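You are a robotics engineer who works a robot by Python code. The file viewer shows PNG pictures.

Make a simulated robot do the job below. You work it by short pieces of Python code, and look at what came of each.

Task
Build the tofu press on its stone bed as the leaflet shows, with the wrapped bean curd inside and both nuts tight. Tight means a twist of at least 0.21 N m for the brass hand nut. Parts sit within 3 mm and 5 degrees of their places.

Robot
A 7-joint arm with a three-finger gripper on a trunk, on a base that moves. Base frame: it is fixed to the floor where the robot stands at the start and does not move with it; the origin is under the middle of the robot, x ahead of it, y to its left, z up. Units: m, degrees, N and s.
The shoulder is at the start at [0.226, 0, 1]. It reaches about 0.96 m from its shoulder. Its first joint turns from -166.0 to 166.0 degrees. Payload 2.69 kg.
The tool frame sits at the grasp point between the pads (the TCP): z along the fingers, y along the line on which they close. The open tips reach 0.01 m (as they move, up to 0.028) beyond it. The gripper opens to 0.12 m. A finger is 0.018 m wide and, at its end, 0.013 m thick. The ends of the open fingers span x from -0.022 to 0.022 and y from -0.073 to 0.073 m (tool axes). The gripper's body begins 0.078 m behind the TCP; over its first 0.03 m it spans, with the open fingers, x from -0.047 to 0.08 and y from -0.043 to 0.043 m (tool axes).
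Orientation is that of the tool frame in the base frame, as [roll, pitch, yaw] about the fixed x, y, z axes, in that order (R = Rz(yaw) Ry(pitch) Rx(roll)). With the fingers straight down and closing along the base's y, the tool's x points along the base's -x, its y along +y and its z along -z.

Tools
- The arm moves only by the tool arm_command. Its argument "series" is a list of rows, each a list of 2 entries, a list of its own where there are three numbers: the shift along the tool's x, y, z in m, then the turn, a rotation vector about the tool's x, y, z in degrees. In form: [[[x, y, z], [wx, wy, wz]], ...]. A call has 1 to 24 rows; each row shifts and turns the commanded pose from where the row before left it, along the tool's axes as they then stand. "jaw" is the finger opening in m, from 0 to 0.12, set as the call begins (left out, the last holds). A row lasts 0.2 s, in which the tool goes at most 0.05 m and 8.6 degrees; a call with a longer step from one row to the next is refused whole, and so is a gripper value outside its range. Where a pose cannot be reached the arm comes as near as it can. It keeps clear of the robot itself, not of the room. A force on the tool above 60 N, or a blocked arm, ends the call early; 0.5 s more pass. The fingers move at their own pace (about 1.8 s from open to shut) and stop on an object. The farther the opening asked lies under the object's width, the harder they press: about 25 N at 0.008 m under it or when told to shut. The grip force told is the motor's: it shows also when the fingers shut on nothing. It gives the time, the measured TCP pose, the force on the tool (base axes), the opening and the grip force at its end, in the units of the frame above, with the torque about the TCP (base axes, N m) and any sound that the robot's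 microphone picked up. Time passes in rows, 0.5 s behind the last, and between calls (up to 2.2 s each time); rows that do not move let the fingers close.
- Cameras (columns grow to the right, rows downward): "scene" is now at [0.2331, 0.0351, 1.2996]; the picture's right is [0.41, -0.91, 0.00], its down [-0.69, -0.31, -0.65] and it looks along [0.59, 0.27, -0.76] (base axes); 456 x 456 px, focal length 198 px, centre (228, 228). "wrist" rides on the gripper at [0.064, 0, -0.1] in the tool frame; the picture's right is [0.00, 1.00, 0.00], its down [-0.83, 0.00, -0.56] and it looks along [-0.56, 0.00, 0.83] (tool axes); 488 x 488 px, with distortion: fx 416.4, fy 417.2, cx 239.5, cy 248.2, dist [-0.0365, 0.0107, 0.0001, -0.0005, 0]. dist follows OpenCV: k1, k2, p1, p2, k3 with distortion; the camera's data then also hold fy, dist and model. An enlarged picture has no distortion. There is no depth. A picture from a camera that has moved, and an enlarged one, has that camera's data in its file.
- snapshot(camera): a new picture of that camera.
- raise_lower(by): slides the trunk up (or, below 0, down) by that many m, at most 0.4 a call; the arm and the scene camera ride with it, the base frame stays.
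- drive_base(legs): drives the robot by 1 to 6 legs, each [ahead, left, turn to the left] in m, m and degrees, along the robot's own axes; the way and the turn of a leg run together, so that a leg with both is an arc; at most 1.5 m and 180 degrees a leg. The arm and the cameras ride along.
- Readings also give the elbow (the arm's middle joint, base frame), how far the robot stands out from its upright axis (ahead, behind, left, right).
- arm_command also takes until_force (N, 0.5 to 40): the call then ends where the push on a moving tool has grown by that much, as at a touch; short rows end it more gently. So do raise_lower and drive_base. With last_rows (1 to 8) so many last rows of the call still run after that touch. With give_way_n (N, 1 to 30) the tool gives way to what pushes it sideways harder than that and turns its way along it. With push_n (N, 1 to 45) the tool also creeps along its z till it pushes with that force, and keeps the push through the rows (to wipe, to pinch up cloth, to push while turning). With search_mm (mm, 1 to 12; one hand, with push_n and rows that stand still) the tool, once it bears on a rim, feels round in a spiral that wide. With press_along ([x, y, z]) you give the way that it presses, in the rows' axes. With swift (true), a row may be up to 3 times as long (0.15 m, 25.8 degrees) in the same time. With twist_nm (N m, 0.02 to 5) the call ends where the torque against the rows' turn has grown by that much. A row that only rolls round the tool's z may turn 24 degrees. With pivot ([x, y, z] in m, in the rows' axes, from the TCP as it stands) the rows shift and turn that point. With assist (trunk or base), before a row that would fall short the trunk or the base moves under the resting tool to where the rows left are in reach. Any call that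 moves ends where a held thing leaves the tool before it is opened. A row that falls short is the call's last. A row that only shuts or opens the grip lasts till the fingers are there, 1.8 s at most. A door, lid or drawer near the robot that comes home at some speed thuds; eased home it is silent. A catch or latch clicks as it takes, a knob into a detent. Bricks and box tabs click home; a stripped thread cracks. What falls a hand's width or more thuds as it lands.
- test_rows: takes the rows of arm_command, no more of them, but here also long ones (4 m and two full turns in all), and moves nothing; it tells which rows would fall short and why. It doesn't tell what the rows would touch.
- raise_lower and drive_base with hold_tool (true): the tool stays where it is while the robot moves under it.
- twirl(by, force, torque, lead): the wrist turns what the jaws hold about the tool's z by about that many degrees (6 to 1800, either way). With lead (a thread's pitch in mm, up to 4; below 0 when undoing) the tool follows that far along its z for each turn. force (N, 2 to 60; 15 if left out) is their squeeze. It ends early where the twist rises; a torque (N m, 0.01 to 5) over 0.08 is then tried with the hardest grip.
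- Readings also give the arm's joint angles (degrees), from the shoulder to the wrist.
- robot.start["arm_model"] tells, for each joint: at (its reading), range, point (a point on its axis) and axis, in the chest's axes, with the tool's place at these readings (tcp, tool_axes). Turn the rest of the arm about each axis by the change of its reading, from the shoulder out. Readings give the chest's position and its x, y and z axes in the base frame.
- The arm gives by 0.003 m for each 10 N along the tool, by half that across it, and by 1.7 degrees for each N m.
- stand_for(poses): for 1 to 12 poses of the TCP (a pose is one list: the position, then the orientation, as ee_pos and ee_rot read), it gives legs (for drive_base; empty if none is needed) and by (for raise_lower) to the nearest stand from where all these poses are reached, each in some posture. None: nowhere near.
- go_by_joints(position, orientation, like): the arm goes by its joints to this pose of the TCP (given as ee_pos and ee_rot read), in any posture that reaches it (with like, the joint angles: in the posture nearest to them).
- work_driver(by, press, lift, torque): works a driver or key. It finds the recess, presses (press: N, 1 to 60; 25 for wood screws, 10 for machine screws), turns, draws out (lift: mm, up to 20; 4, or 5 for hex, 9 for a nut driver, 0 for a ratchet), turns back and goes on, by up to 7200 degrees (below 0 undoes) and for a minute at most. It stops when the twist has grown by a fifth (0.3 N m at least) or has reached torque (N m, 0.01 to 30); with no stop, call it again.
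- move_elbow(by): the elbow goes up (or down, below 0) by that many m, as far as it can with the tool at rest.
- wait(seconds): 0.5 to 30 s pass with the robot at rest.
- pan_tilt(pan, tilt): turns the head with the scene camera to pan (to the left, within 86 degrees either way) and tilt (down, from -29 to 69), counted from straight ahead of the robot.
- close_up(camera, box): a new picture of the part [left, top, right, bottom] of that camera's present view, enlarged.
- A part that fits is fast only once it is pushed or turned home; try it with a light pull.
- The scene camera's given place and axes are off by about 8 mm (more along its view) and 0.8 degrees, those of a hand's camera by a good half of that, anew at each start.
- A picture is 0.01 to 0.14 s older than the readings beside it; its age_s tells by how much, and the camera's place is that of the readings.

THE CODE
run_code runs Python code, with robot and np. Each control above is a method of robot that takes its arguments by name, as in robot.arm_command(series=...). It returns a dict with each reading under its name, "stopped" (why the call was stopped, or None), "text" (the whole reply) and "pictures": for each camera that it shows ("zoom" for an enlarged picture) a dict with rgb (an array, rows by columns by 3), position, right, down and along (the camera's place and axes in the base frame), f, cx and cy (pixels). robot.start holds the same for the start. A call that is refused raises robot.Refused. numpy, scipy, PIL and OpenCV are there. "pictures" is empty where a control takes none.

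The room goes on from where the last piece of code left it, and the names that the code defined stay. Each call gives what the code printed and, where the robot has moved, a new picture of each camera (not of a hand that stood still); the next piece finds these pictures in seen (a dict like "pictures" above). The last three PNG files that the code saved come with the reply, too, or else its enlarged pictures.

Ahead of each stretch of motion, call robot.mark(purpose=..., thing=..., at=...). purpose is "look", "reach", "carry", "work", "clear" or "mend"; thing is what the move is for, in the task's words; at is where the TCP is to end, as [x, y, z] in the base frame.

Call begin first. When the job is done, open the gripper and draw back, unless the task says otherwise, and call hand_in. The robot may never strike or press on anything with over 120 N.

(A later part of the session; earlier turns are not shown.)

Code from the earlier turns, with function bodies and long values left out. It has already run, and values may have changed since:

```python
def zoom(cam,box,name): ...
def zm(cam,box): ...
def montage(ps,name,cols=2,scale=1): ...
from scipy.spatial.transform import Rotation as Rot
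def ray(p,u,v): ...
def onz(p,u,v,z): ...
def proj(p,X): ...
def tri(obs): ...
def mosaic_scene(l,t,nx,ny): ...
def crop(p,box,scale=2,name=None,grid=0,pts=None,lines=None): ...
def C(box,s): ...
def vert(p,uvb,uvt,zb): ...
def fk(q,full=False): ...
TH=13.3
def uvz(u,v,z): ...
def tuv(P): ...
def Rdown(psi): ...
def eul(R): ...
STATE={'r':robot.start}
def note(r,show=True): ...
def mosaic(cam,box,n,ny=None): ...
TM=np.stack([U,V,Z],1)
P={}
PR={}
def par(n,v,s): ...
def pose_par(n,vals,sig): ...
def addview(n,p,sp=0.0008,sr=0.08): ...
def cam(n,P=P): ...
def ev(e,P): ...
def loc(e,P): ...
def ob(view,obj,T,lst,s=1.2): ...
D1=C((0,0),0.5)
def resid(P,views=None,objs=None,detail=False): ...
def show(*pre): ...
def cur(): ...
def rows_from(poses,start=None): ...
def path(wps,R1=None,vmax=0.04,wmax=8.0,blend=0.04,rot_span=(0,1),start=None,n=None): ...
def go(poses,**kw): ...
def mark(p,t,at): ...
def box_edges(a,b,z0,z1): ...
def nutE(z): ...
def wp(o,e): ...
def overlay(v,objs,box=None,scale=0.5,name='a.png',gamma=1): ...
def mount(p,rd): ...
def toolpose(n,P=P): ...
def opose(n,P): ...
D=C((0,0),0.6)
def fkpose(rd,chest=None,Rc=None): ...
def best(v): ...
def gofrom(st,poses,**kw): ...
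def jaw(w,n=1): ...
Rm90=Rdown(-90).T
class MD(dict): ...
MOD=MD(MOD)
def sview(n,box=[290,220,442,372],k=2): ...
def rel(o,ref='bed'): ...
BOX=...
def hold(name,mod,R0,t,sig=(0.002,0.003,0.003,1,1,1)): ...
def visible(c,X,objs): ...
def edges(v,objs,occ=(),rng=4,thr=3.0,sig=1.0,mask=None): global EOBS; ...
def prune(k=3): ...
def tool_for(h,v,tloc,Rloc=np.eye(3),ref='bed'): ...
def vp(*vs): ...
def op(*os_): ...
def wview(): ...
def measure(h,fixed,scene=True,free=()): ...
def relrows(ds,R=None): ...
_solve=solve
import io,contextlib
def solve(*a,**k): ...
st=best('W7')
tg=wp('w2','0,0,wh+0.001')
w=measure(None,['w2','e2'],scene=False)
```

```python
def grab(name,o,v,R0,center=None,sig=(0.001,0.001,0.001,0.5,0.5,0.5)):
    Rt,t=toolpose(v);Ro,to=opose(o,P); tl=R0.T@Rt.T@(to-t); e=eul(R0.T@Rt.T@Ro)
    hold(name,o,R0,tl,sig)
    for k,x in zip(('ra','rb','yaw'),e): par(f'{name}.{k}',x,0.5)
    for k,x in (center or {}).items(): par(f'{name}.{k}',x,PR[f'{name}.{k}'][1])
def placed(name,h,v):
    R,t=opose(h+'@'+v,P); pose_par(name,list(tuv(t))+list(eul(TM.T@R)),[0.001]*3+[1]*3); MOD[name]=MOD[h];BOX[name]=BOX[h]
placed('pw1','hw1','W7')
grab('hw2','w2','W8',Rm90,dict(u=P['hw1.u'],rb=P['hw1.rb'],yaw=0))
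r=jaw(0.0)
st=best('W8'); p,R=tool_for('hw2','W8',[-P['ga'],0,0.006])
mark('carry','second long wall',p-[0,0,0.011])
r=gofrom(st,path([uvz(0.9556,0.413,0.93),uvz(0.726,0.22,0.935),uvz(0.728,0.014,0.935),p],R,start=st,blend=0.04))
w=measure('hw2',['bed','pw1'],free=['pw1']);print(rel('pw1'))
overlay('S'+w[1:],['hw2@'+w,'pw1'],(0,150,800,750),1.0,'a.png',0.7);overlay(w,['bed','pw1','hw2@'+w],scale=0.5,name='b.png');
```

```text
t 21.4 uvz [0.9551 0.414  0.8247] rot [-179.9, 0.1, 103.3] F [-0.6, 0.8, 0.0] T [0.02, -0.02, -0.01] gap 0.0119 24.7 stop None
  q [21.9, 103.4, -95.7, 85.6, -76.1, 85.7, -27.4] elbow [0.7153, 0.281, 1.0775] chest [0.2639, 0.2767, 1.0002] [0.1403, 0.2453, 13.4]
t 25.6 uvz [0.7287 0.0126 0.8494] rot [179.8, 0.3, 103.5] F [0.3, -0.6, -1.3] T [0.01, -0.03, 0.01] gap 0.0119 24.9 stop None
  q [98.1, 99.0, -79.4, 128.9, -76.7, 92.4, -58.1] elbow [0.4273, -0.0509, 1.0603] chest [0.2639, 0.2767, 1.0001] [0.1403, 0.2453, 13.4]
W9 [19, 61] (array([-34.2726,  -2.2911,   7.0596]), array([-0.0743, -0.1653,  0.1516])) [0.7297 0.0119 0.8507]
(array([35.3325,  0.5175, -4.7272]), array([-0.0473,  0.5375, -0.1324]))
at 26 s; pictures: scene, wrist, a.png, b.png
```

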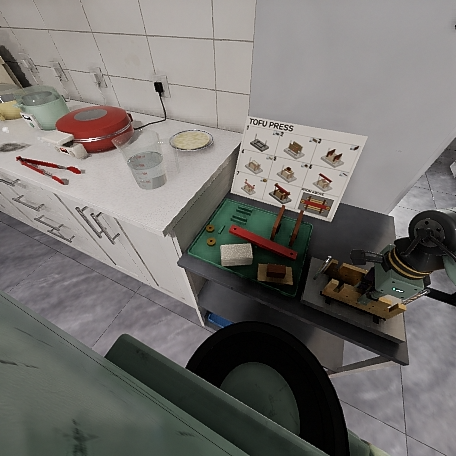

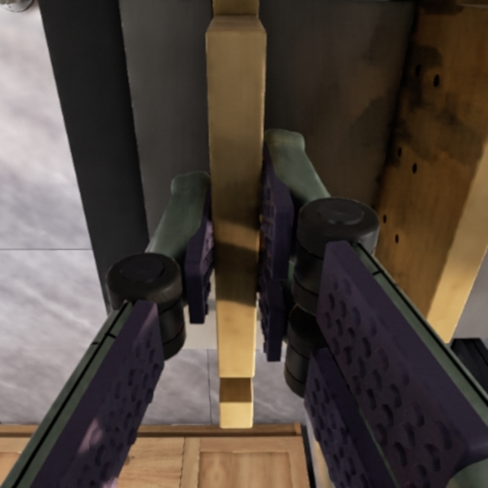

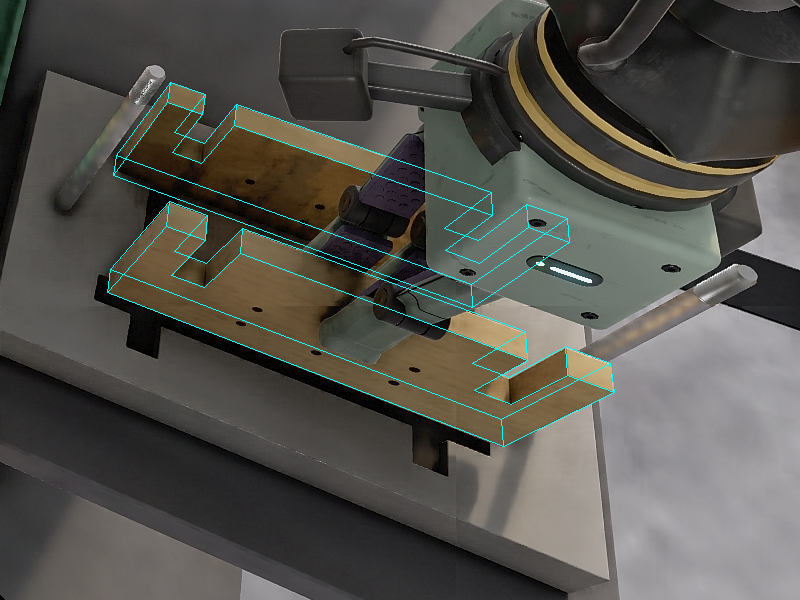

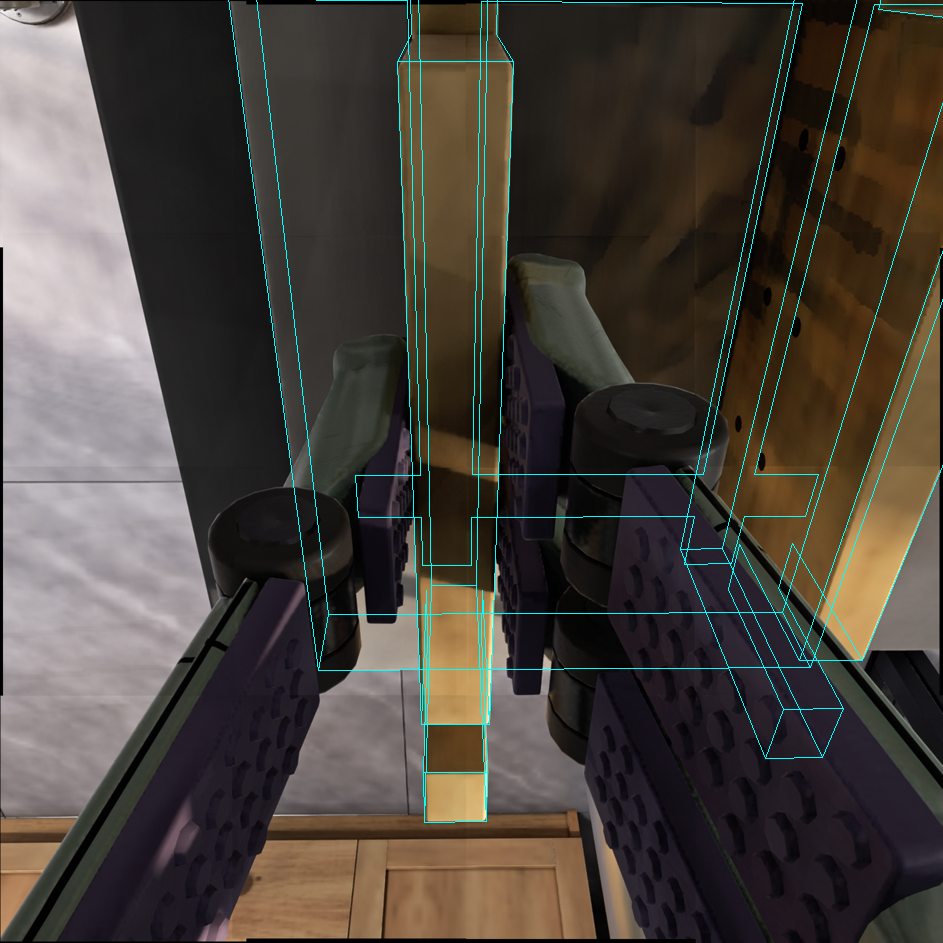

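```python
r=note(robot.arm_command(series=relrows([(-0.8,1.1,-2),(-0.7,1.1,-2),(0,0,-1.3)])))
w=measure('hw2',['bed','pw1'])
overlay('S'+w[1:],[],(0,250,700,700),1.0,'a.png',0.7);
```

```text
t 26.7 uvz [0.728  0.0156 0.8459] rot [179.8, 0.2, 103.3] F [-0.2, 0.3, -0.6] T [-0.02, -0.01, 0.03] gap 0.0119 24.7 stop None
  q [98.1, 98.7, -79.9, 129.7, -77.2, 92.0, -57.4] elbow [0.4295, -0.0467, 1.0617] chest [0.2639, 0.2767, 1.0001] [0.1403, 0.2453, 13.4]
W10 [24, 56] (array([-35.6121,   1.252 ,   2.294 ]), array([-0.1126, -0.1283,  0.0485])) [0.7284 0.0155 0.8461]
at 27 s; pictures: scene, wrist, a.png
```

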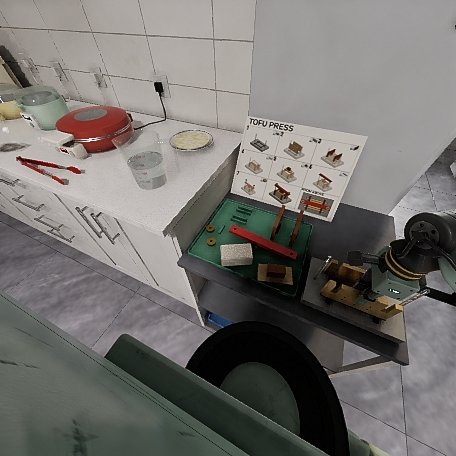

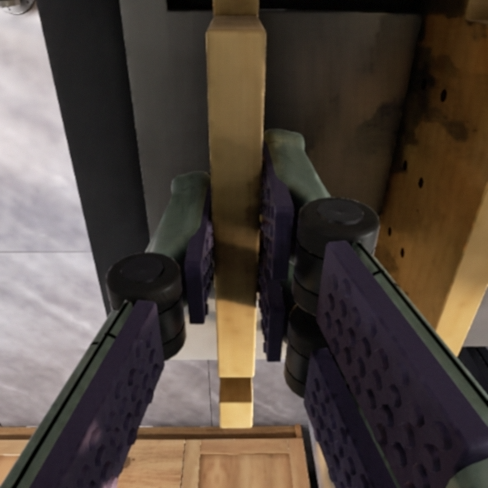

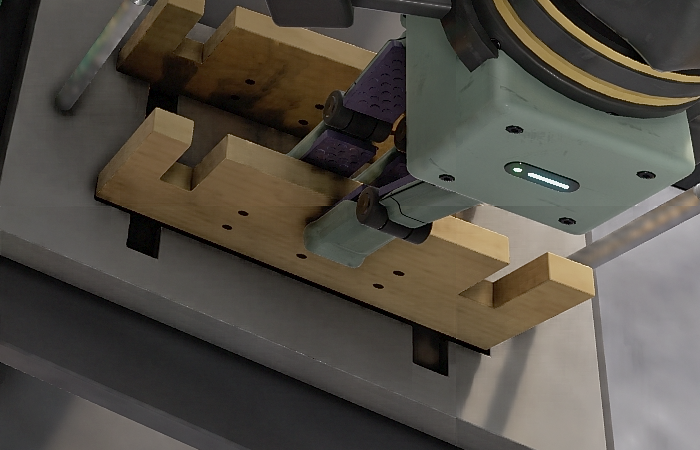

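```python
r=note(robot.arm_command(series=relrows([(-0.25,-0.6,-0.5),(0,0,-1)]+[(0,0,-1.5)]*6,),until_force=4))
w=measure('hw2',['bed','pw1'],free=['pw1']);print(rel('pw1'))
overlay('S'+w[1:],[],(0,250,700,700),1.0,'a.png',0.7);
```

```text
t 28.2 uvz [0.7279 0.0156 0.8426] rot [179.7, 0.2, 103.3] F [0.5, -0.3, -0.1] T [0.03, -0.03, 0.0] gap 0.0119 24.9 stop stopped in row 5: the force on the tool changed by as much as was asked; the commanded pose now lies on the row's line, as far along as the tool got
  q [98.1, 98.5, -80.4, 129.8, -77.6, 91.7, -57.4] elbow [0.4285, -0.0508, 1.0562] chest [0.2639, 0.2767, 1.0001] [0.1403, 0.2453, 13.4]
W11 [23, 56] (array([-35.4551,   1.0746,  -1.192 ]), array([ 0.3258, -0.0333,  0.0633])) [0.7286 0.0152 0.8428]
(array([36.0709,  1.2514, -7.3108]), array([0.9524, 1.8228, 0.8281]))
at 28 s; pictures: scene, wrist, a.png
```

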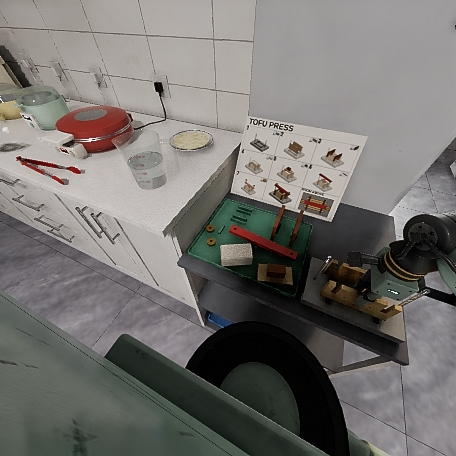

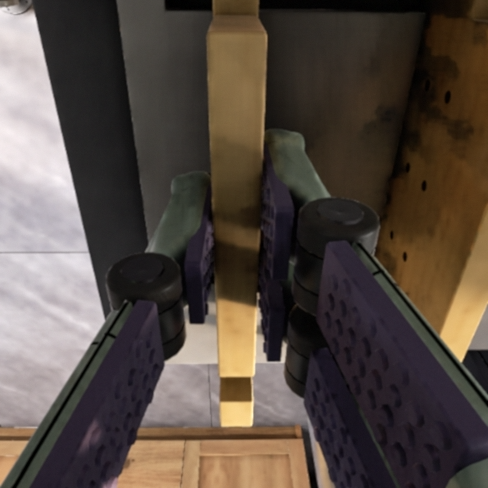

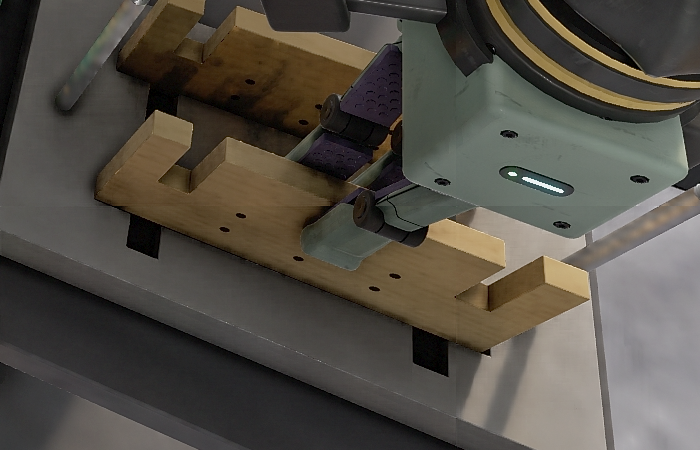

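```python
def seat(name,mod,a,b):
    t=tuv(wp('bed',f'{a},{b},-0.005')); pose_par(name,list(t)+[0,0,P['bed.yaw']],[0.0004,0.0005,0.0003,0.03,0.03,0.2]); MOD[name]=MOD[mod];BOX[name]=BOX[mod]
seat('pw1','w1','ga',0.0003)
r=note(robot.arm_command(series=relrows([(-0.3,-1.0,0),(0,0,-0.7)]+[(0,0,-1.5)]*5,),until_force=5))
w=measure('hw2',['bed','pw1'])
overlay('S'+w[1:],[],(0,250,700,700),1.0,'a.png',0.7);
```

```text
t 29.9 uvz [0.7269 0.015  0.8399] rot [179.8, 0.0, 103.4] F [0.3, -0.8, -1.3] T [-0.04, -0.03, -0.01] gap 0.0119 25.1 stop stopped in row 6: the force on the tool changed by as much as was asked; the commanded pose now lies on the row's line, as far along as the tool got
  q [98.4, 98.2, -80.6, 129.8, -77.8, 91.6, -57.8] elbow [0.4273, -0.0504, 1.0549] chest [0.2639, 0.2767, 1.0001] [0.1403, 0.2453, 13.4]
W12 [24, 58] (array([-36.0514,   0.4729,  -3.2831]), array([ 1.2074, -0.0257,  0.0918])) [0.728  0.014  0.8408]
at 30 s; pictures: scene, wrist, a.png
```

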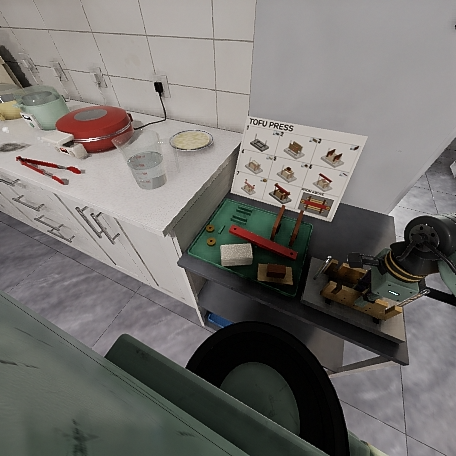

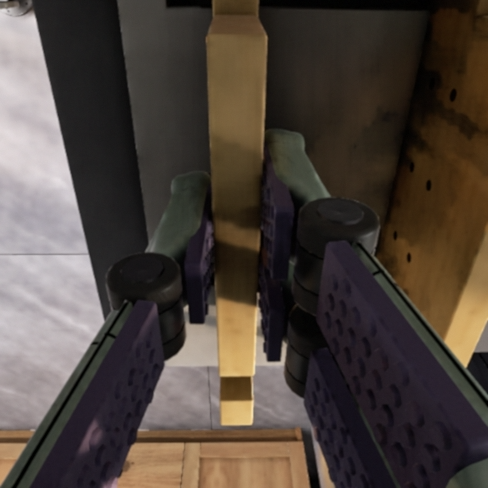

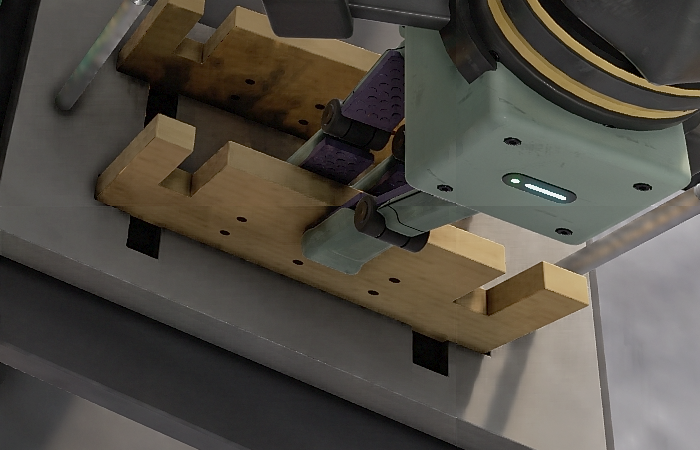

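```python
mark('clear','second long wall',uvz(0.728,0.014,0.935))
r=jaw(0.036)
seat('pw2','w1','-ga',0.0004); PR['pw2.z']=(P['pw2.z'],0.002);PR['pw2.ra']=(0,1);PR['pw2.rb']=(0,0.3)
w=measure(None,['bed','pw1','pw2'],free=['pw1','pw2']);print(rel('pw1'),rel('pw2'))
overlay('S'+w[1:],['pw1','pw2'],(0,150,800,750),1.2,'a.png',0.7);
```

```text
t 30.6 uvz [0.7277 0.0152 0.8421] rot [179.8, 0.0, 103.4] F [1.1, -0.3, 0.4] T [0.01, 0.02, -0.01] gap 0.0363 0.1 stop None
  q [98.4, 98.3, -80.5, 129.7, -77.6, 91.7, -57.8] elbow [0.4258, -0.0532, 1.0574] chest [0.2639, 0.2767, 1.0001] [0.1403, 0.2453, 13.4]
W13 [27, 58]  [0.7278 0.014  0.8417]
(array([36.1432,  0.6377, -4.5937]), array([-0.0018,  0.0104,  0.4573])) (array([-36.1695,   0.2682,  -5.0127]), array([ 0.1015, -0.0413,  0.1433]))
at 31 s; pictures: scene, wrist, a.png
```

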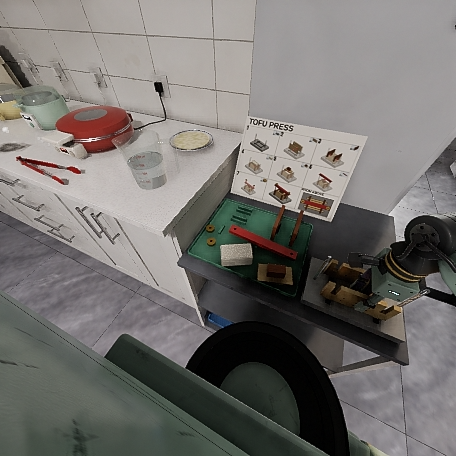

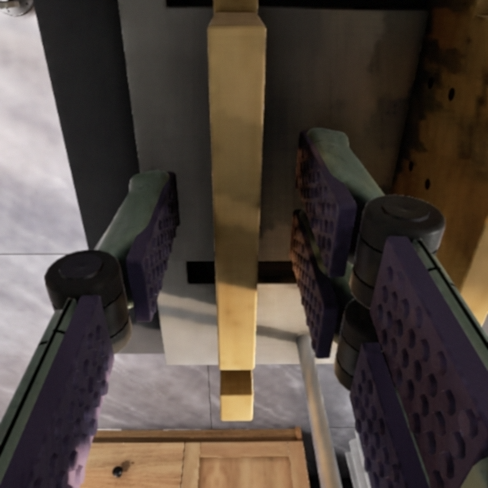

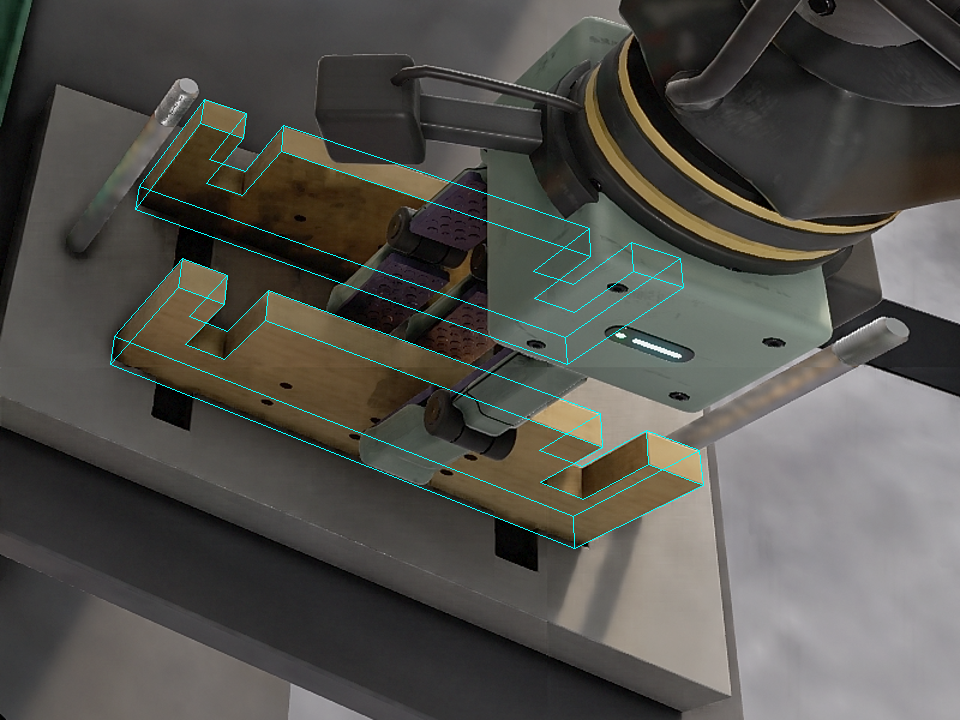

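```python
cw,cs=cam('W12'),cam('S12');Rt,t=toolpose('W12')
X,e=tri([(cw,*D(334,622)),(cs,362,459)]);k=Rt.T@(X-t);print(k,e)
def ontool(c,v,u_,v_,ax,val):
    Rt,t=toolpose(v);o,d=ray(c,u_,v_);o=Rt.T@(o-t);d=Rt.T@d;return o+d*(val-o[ax])/d[ax]
for q in [(250,650),(262,720),(200,815),(100,965),(5,1105)]: print(ontool(cw,'W12',*D(*q),0,0.009))
for q in [(874,520),(865,580),(1000,735),(1128,880)]: print(ontool(cw,'W12',*D(*q),0,0.022))
print('gap36')
for q in [(114,650),(130,720),(5,960)]: print(ontool(cam('W2'),'W2',*D(*q),0,0.009))
st=best('W13'); tg=wp('e1','0,0,wh+0.006')
ps=path([uvz(0.728,0.014,0.945),uvz(0.9213,0.207,0.94),tg],Rdown(TH),start=st,blend=0.05,rot_span=(0.2,0.8))
print(len(ps),robot.test_rows(series=rows_from(ps+[(uvz(0.9213,0.207,0.94),Rdown(TH)),(uvz(0.764,-0.044,0.93),Rdown(TH)),(uvz(0.764,-0.044,0.845),Rdown(TH))],st))['text'])
for p,R in ps: print(tuv(p),eul(R)[2].round(1))
```

```text
[ 0.0108 -0.0186 -0.0264] [0.00025249730311399394, 0.00025249730311404826]
[ 0.009  -0.026  -0.0275]
[ 0.009  -0.0227 -0.0365]
[ 0.009  -0.0246 -0.0463]
[ 0.009  -0.027  -0.0581]
[ 0.009  -0.0288 -0.0663]
[ 0.022   0.0258 -0.0277]
[ 0.022   0.0226 -0.0363]
[ 0.022   0.0258 -0.0525]
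[ 0.022   0.0279 -0.0627]
gap36
[ 0.009  -0.0377 -0.0275]
[ 0.009  -0.0331 -0.0365]
[ 0.009  -0.0328 -0.0577]
19 every row is in reach
[0.7278 0.014  0.8505] 103.4
[0.7278 0.014  0.868 ] 103.4
[0.7279 0.014  0.8943] 103.4
[0.731  0.0171 0.92  ] 105.0
[0.7435 0.0294 0.9388] 112.9
[0.7615 0.0475 0.944 ] 120.8
[0.7801 0.066  0.9437] 128.6
[0.7987 0.0846 0.9432] 136.5
[0.8173 0.1032 0.9427] 144.4
[0.8359 0.1218 0.9422] 152.3
[0.8545 0.1403 0.9417] 160.2
[0.8731 0.1589 0.9412] 168.1
[0.8917 0.1774 0.9404] 176.0
[0.9091 0.1948 0.9318] -176.2
[0.9196 0.2051 0.9106] -168.3
[0.9217 0.2072 0.8846] -166.7
[0.9219 0.2073 0.8584] -166.7
[0.922  0.2073 0.8408] -166.7
[0.9221 0.2074 0.8321] -166.7
at 31 s; pictures: scene, wrist
```

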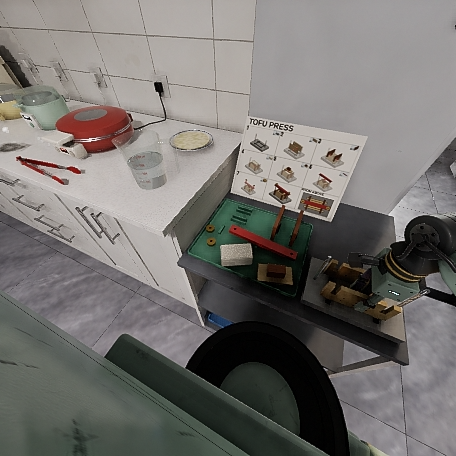

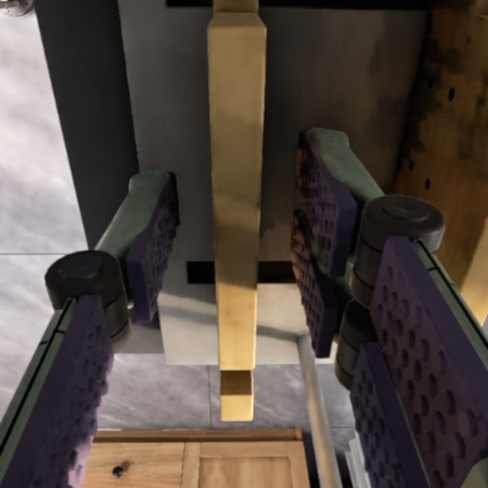

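```python
tg=wp('e1','0,0,wh+0.003')
mark('reach','first end wall',tg)
r=gofrom(st,path([uvz(0.728,0.014,0.945),uvz(0.9213,0.207,0.94),tg],Rdown(TH),start=st,blend=0.05,rot_span=(0.2,0.8)))
w=measure(None,['e1','e2'],scene=False)
print(tuv(tg),eul(best(w)[1]))
def bedview(name,objs,free):
    sview(name,[304,220,456,372])
    for rg in (4,3): edges(name,objs,[],rg,2,0.7); solve(vp(name)+op(*free),[name])
    for o in free: print(o,rel(o))
bedview('B1',['bed','pw1','pw2'],[])
overlay(w,['e1','e2'],scale=0.5);overlay('B1',['pw1','pw2'],(0,150,800,750),1,'b.png',0.7);
```

```text
t 34.7 uvz [0.9229 0.2077 0.8265] rot [-179.8, -0.3, -166.8] F [-0.1, -0.5, -0.2] T [-0.01, -0.01, 0.01] gap 0.0363 0.1 stop None
  q [51.6, 97.2, -86.5, 102.1, -82.2, 92.2, -129.0] elbow [0.6659, 0.1081, 1.0478] chest [0.264, 0.2767, 0.9995] [0.1403, 0.2453, 13.4]
W14 [8]  [0.9234 0.2073 0.8271]
[0.9221 0.2074 0.8291] [-179.8128   -0.2074 -166.7429]
at 35 s; pictures: scene, wrist, a.png, b.png
```

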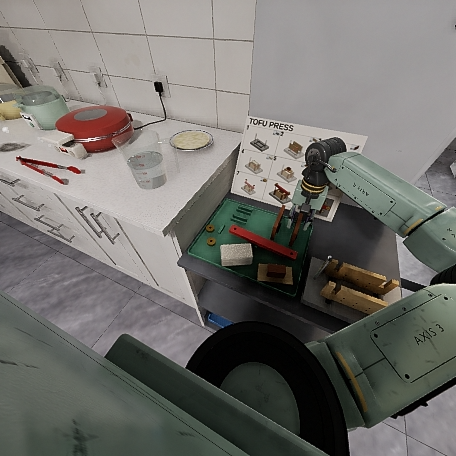

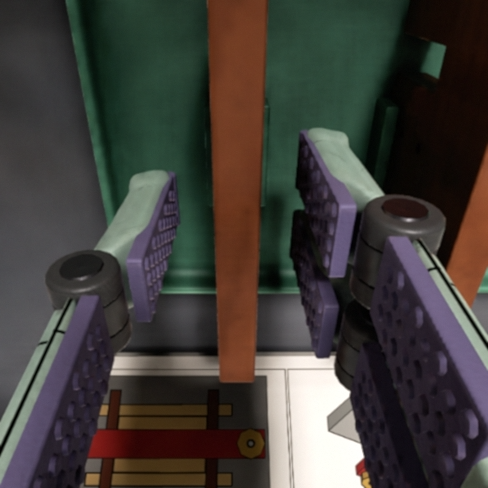

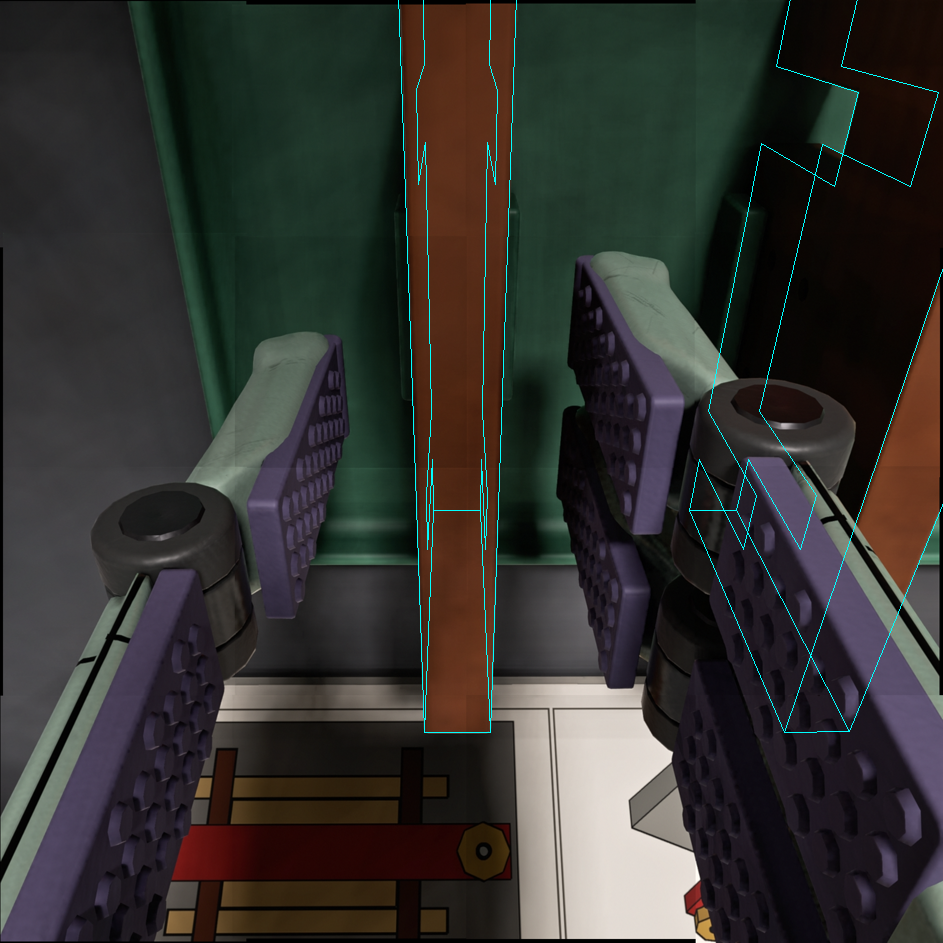

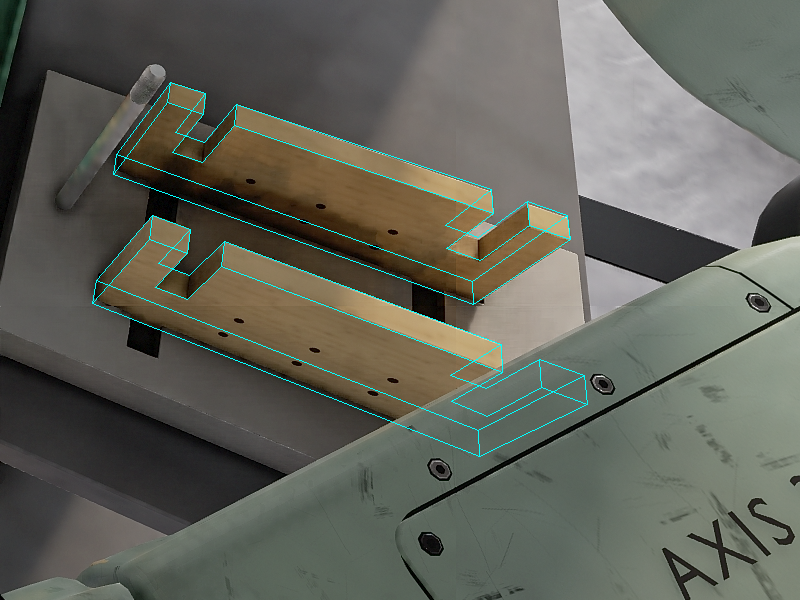

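```python
for k in ('pw1','pw2'): PR[k+'.z']=(P['bed.z']-0.005,0.0002);PR[k+'.ra']=(0,0.03);PR[k+'.rb']=(0,0.03)
for rg in (4,3): edges('B1',['bed','pw1','pw2'],[],rg,2,0.7); solve(vp('B1','W13','S13')+op('pw1','pw2'),['B1','W13','S13'])
print(rel('pw1'),rel('pw2'))
R00=Rdown(0).T
grab('he1','e1','W14',R00,dict(v=P['hw1.u'],ra=-P['hw1.rb'],yaw=0))
r=jaw(0.0)
st=best('W14'); p,R=tool_for('he1','W14',[0,-P['gb']+0.0002,0.069])
mark('carry','first end wall',p-[0,0,0.074])
r=gofrom(st,path([uvz(0.9234,0.2073,0.94),p+[0,0,0.035],p],R,start=st,blend=0.05))
w=measure('he1',['bed','pw1','pw2'])
overlay('S'+w[1:],['he1@'+w,'pw1','pw2'],(100,50,900,750),1.2,'a.png',0.7);overlay(w,['pw1','pw2','he1@'+w],scale=0.5,name='b.png');
```

```text
(array([36.0794,  0.5527, -4.7802]), array([0.0017, 0.0152, 0.2645])) (array([-36.1844,   0.2017,  -5.0679]), array([ 0.0155, -0.0023,  0.1166]))
t 35.7 uvz [0.9229 0.2079 0.8267] rot [-180.0, 0.0, -166.7] F [-0.1, -0.5, -0.3] T [0.0, -0.04, -0.05] gap 0.0121 24.5 stop None
  q [51.8, 97.1, -86.4, 102.4, -82.3, 92.0, -128.9] elbow [0.6653, 0.1057, 1.0459] chest [0.2639, 0.2767, 0.9995] [0.1403, 0.2453, 13.4]
t 38.8 uvz [ 0.7626 -0.0418  0.9141] rot [179.5, 0.1, -166.6] F [-0.8, 0.5, -1.1] T [-0.01, 0.0, 0.02] gap 0.0121 25.2 stop None
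  q [95.7, 101.7, -74.3, 114.2, -72.2, 98.8, -158.3] elbow [0.4418, -0.0443, 1.083] chest [0.2637, 0.2769, 0.9997] [0.1403, 0.2453, 13.4]
W15 [29, 76] (array([ -2.1792, -56.4428,  68.1528]), array([ 0.7926, -0.1866, -0.0073])) [ 0.7627 -0.0434  0.9146]
at 39 s; pictures: scene, wrist, a.png, b.png
```

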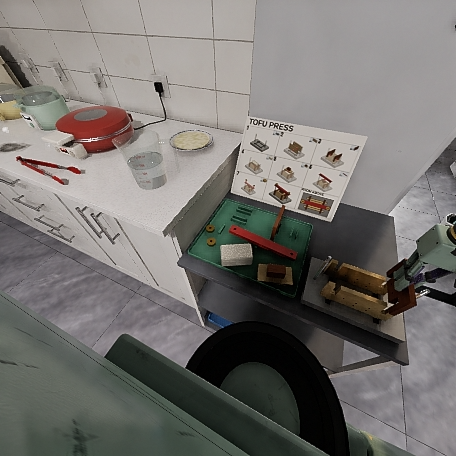

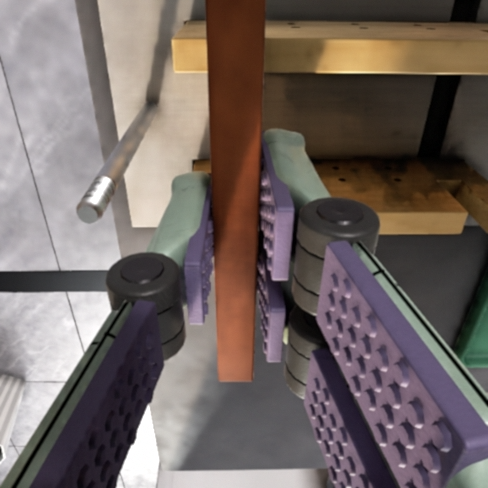

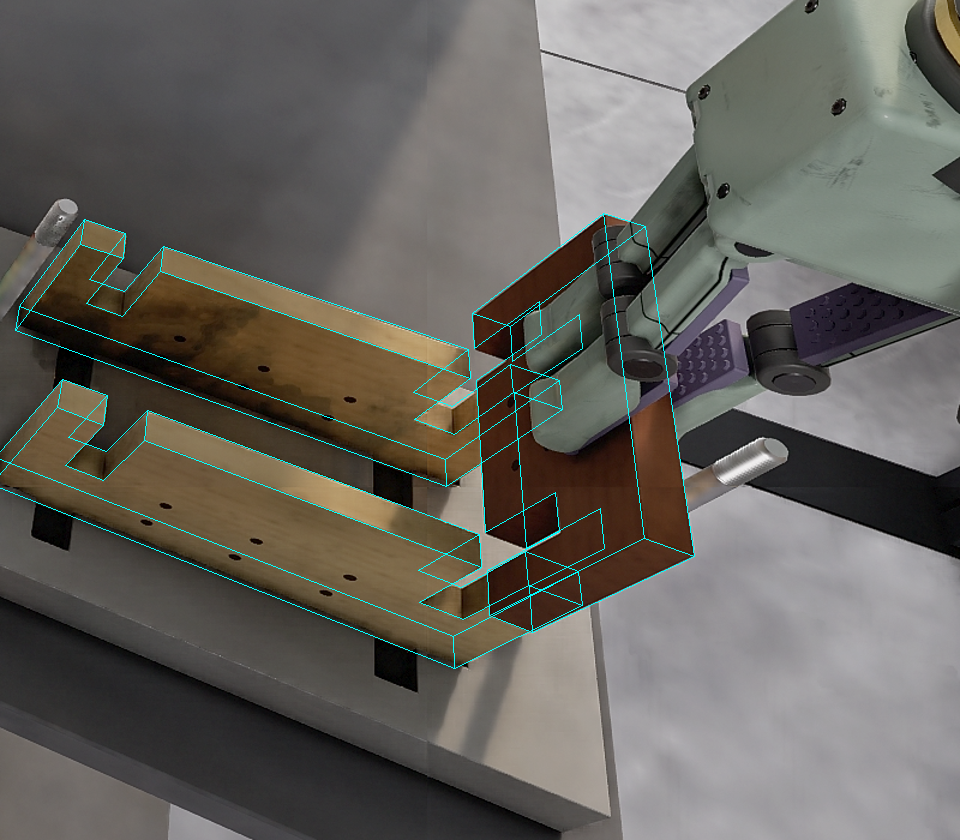

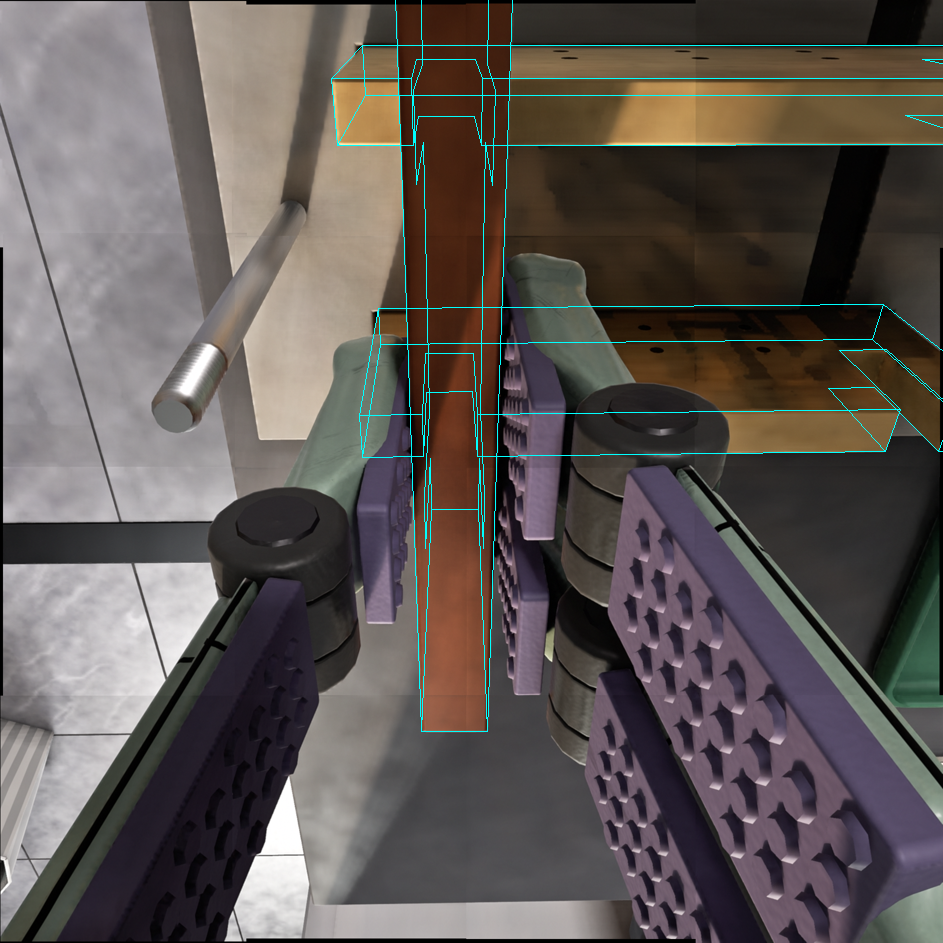

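```python
def nudge(h,w,tloc,gain=0.8,rgain=0.8,n=2,then=(),**kw):
    t,e=rel(h+'@'+w); tl=np.array(tloc,float); tl[:2]=t[:2]+gain*(tl[:2]-t[:2])
    p,R=tool_for(h,w,tl/1000.,Rot.from_euler('xyz',e*(1-rgain),degrees=True).as_matrix()); st=best(w)
    ps=path([p],R,start=st,n=n)
    for d in then: ps.append((ps[-1][0]-[0,0,d/1000.],R))
    return gofrom(st,ps,**kw)
ob('W15','bed',D1,[('0,-rb,rh',172.5,415)],2)
r=nudge('he1','W15',[0,-57.75,66])
w=measure('he1',['bed','pw1','pw2'])
overlay('S'+w[1:],[],(350,200,800,650),1.2,'a.png',0.7);
```

```text
t 39.5 uvz [ 0.7652 -0.0446  0.9123] rot [-179.8, -0.2, -166.8] F [-0.7, 0.4, -0.4] T [0.03, -0.01, 0.03] gap 0.0121 25.0 stop None
  q [95.0, 101.9, -74.9, 113.8, -72.8, 98.9, -158.2] elbow [0.4443, -0.0413, 1.0829] chest [0.2637, 0.2769, 0.9996] [0.1403, 0.2453, 13.4]
W16 [29, 75] (array([  0.3937, -58.1822,  66.0201]), array([ 0.2377,  0.2851, -0.0569])) [ 0.7655 -0.0444  0.9125]
at 40 s; pictures: scene, wrist, a.png
```

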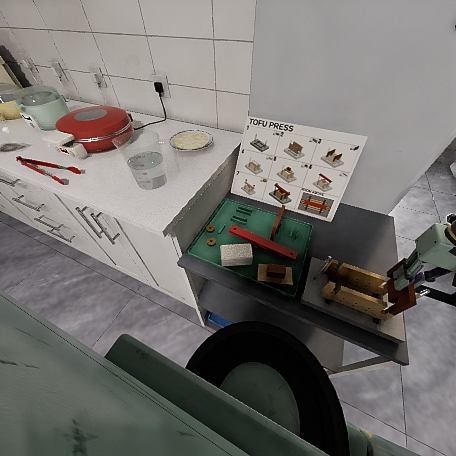

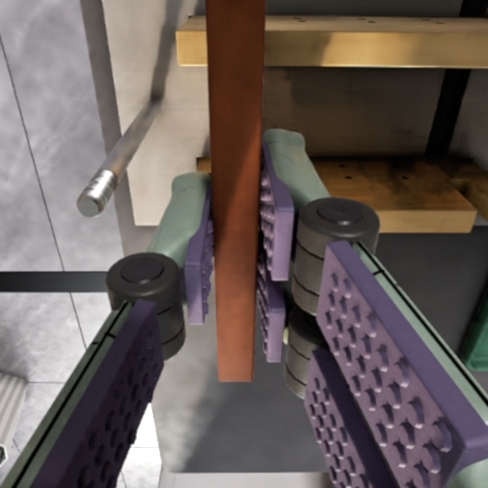

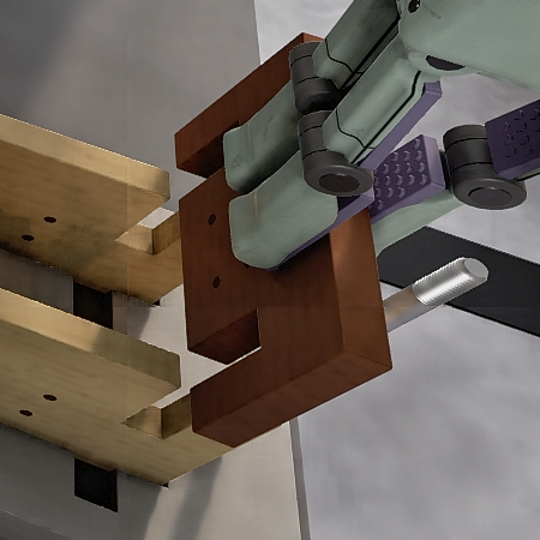

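```python
r=note(robot.arm_command(series=relrows([(-0.1,0.15,-1.5),(0,0,-2),(0,0,-3)]+[(0,0,-5)]*5+[(0,0,-3)]),until_force=4))
w=measure('he1',['bed','pw1','pw2'])
overlay('S'+w[1:],[],(300,250,750,700),1.2,'a.png',0.7);
```

```text
t 41.7 uvz [ 0.7661 -0.0419  0.8764] rot [-179.8, -0.2, -166.8] F [0.3, -0.6, -1.2] T [-0.01, 0.03, 0.02] gap 0.0121 24.8 stop None
  q [95.2, 99.4, -78.3, 115.8, -76.4, 96.4, -157.5] elbow [0.4478, -0.0462, 1.0628] chest [0.2637, 0.2769, 0.9996] [0.1403, 0.2453, 13.4]
W17 [18, 61] (array([  0.6965, -57.3198,  31.45  ]), array([ 0.131 ,  0.2875, -0.0975])) [ 0.766  -0.0435  0.8777]
at 42 s; pictures: scene, wrist, a.png
```

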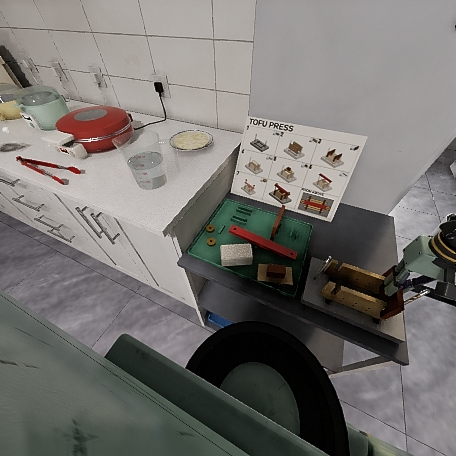

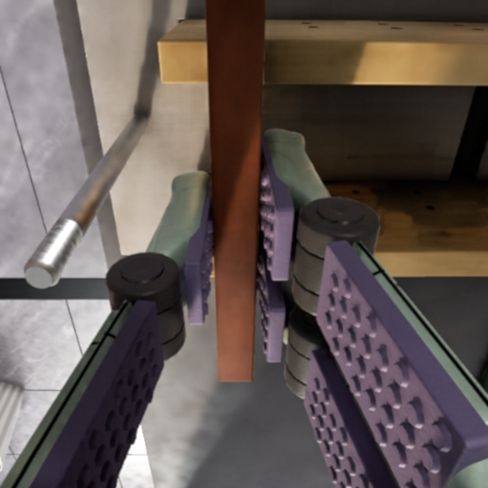

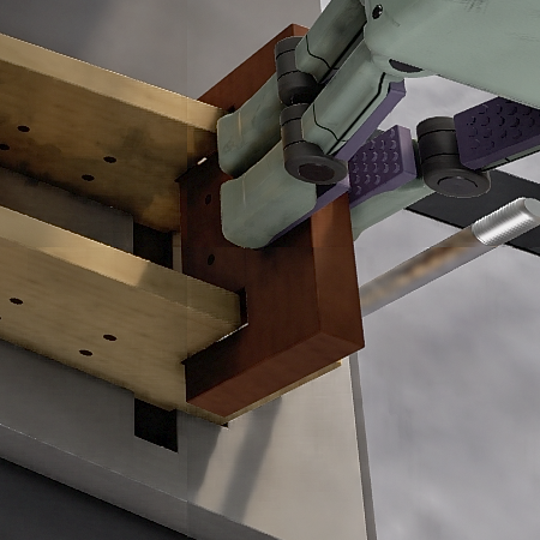

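```python
r=note(robot.arm_command(series=relrows([(-0.55,-0.35,-1),(0,0,-1.5),(0,0,-2),(0,0,-3)]+[(-0.04,-0.08,-5)]*4+[(0,0,-3)]+[(0,0,-2)]*5),until_force=6))
w=measure('he1',['bed','pw1','pw2'])
overlay('S'+w[1:],[],(300,250,750,700),1.2,'a.png',0.7);
```

```text
t 45.3 uvz [ 0.7649 -0.0438  0.8407] rot [-179.9, 0.0, -166.8] F [0.3, -0.2, 0.2] T [0.02, -0.01, -0.03] gap 0.0121 25.0 stop stopped in row 14: the force on the tool changed by as much as was asked; the commanded pose now lies on the row's line, as far along as the tool got
  q [95.6, 96.8, -82.2, 117.6, -80.4, 93.8, -157.1] elbow [0.447, -0.048, 1.0491] chest [0.2637, 0.2769, 0.9996] [0.1403, 0.2453, 13.4]
W18 [24, 60] (array([ -0.1241, -57.2238,  -4.995 ]), array([0.0814, 0.2326, 0.0357])) [ 0.7652 -0.0434  0.8413]
at 45 s; pictures: scene, wrist, a.png
```

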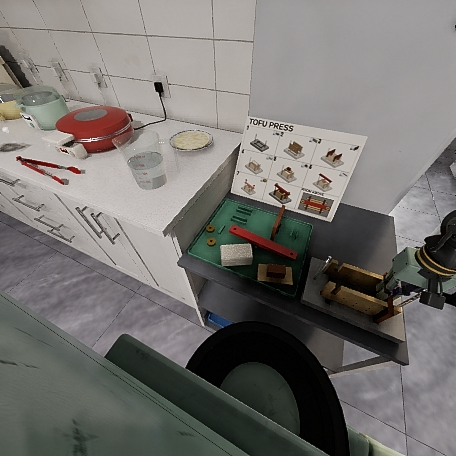

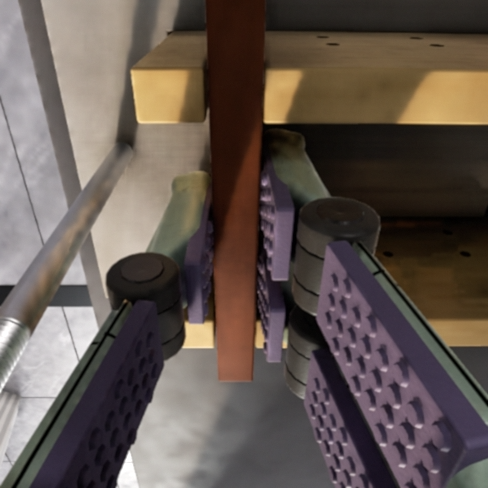

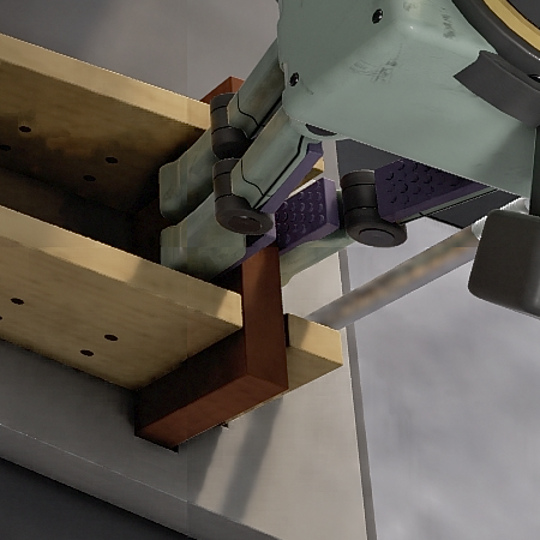

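```python
mark('clear','first end wall',uvz(0.7652,-0.0434,0.945))
r=jaw(0.026)
seat('pe1','e1',0,'-gb+0.0005')
st=best('W18'); tg=wp('e2','0,0,wh+0.003')
mark('reach','second end wall',tg)
r=gofrom(st,path([uvz(0.7652,-0.0434,0.945),tg+[0,0,0.10],tg],Rdown(TH),start=st,blend=0.05))
w=measure(None,['e2'],scene=False)
print(tuv(tg),eul(best(w)[1]))
overlay(w,['e2'],scale=0.4);
```

```text
t 46.0 uvz [ 0.7649 -0.0438  0.8407] rot [-179.9, -0.1, -166.8] F [-0.7, -0.6, -0.1] T [0.01, 0.0, -0.02] gap 0.0253 0.1 stop None
  q [95.6, 96.8, -82.2, 117.7, -80.4, 93.8, -157.1] elbow [0.447, -0.048, 1.0491] chest [0.2637, 0.2769, 0.9997] [0.1403, 0.2453, 13.4]
t 49.4 uvz [0.9226 0.2722 0.8266] rot [-179.8, -0.2, -166.7] F [-0.9, -0.1, 0.2] T [0.01, -0.01, 0.0] gap 0.0253 0.0 stop None
  q [44.0, 104.2, -92.3, 101.6, -76.5, 85.2, -123.2] elbow [0.6817, 0.1503, 1.0864] chest [0.2639, 0.2778, 0.998] [0.1403, 0.2453, 13.4]
W19 [3]  [0.9226 0.2723 0.8274]
[0.9222 0.2724 0.8291] [-179.846    -0.0077 -166.6752]
at 49 s; pictures: scene, wrist, a.png
```

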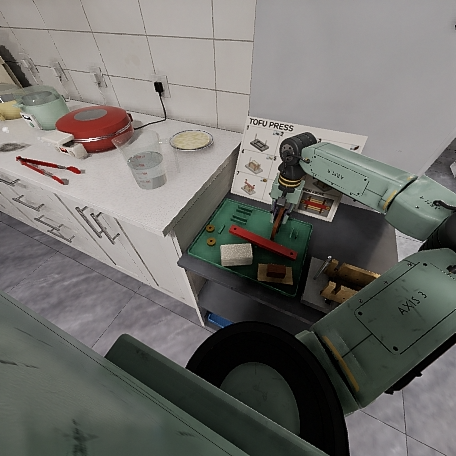

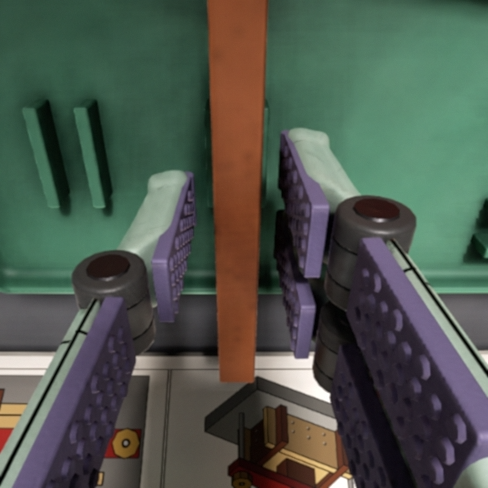

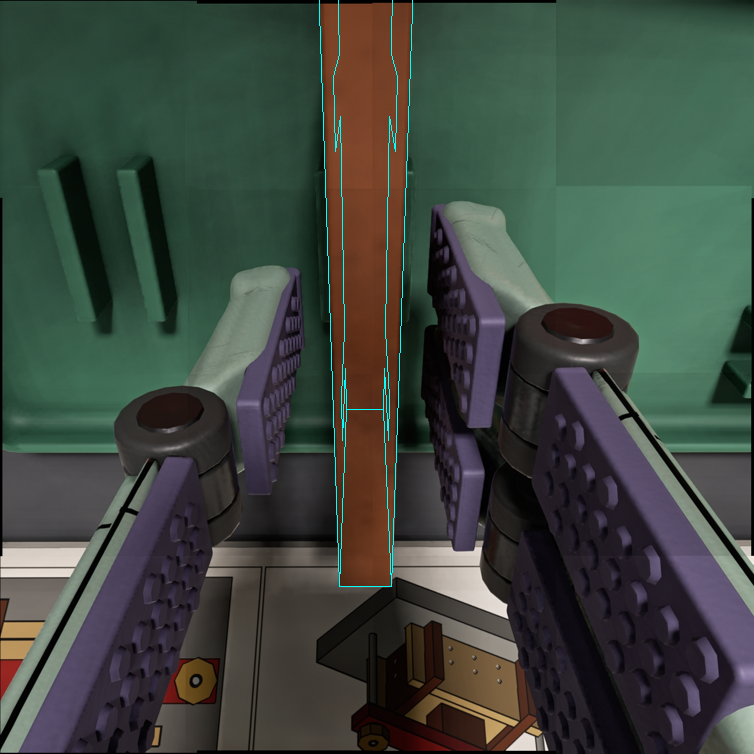

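```python
grab('he2','e2','W19',R00,dict(v=P['he1.v'],ra=P['he1.ra'],yaw=P['he1.yaw']))
r=jaw(0.0)
st=best('W19'); p,R=tool_for('he2','W19',[0,P['gb']+0.0002,0.069])
mark('carry','second end wall',p-[0,0,0.074])
r=gofrom(st,path([uvz(0.9226,0.2723,0.93),uvz(0.87,0.072,0.95),p+[0,0,0.035],p],R,start=st,blend=0.05))
w=measure('he2',['bed','pw1','pw2','pe1'])
overlay('S'+w[1:],['he2@'+w,'pw1','pw2','pe1'],(0,50,800,750),1.0,'a.png',0.7);overlay(w,['pw1','pw2','he2@'+w],scale=0.5,name='b.png');
```

```text
t 50.4 uvz [0.9227 0.2717 0.8268] rot [-179.8, -0.2, -166.7] F [-0.8, -0.1, -0.2] T [0.0, -0.02, -0.06] gap 0.0119 25.2 stop None
  q [44.1, 104.2, -92.3, 101.6, -76.5, 85.2, -123.2] elbow [0.6817, 0.1503, 1.0864] chest [0.2639, 0.2778, 0.998] [0.1403, 0.2453, 13.4]
t 53.4 uvz [0.7636 0.0731 0.9134] rot [-179.9, -0.2, -166.7] F [1.3, -0.2, -0.8] T [0.03, 0.02, 0.0] gap 0.0119 24.7 stop None
  q [87.5, 105.5, -72.7, 124.4, -67.4, 95.1, -139.6] elbow [0.4918, -0.0223, 1.1039] chest [0.2639, 0.2778, 0.998] [0.1403, 0.2453, 13.4]
W20 [23, 70] (array([-0.751 , 58.8413, 67.2623]), array([ 0.6417,  0.0629, -0.0028])) [0.7638 0.0724 0.9143]
at 53 s; pictures: scene, wrist, a.png, b.png
```

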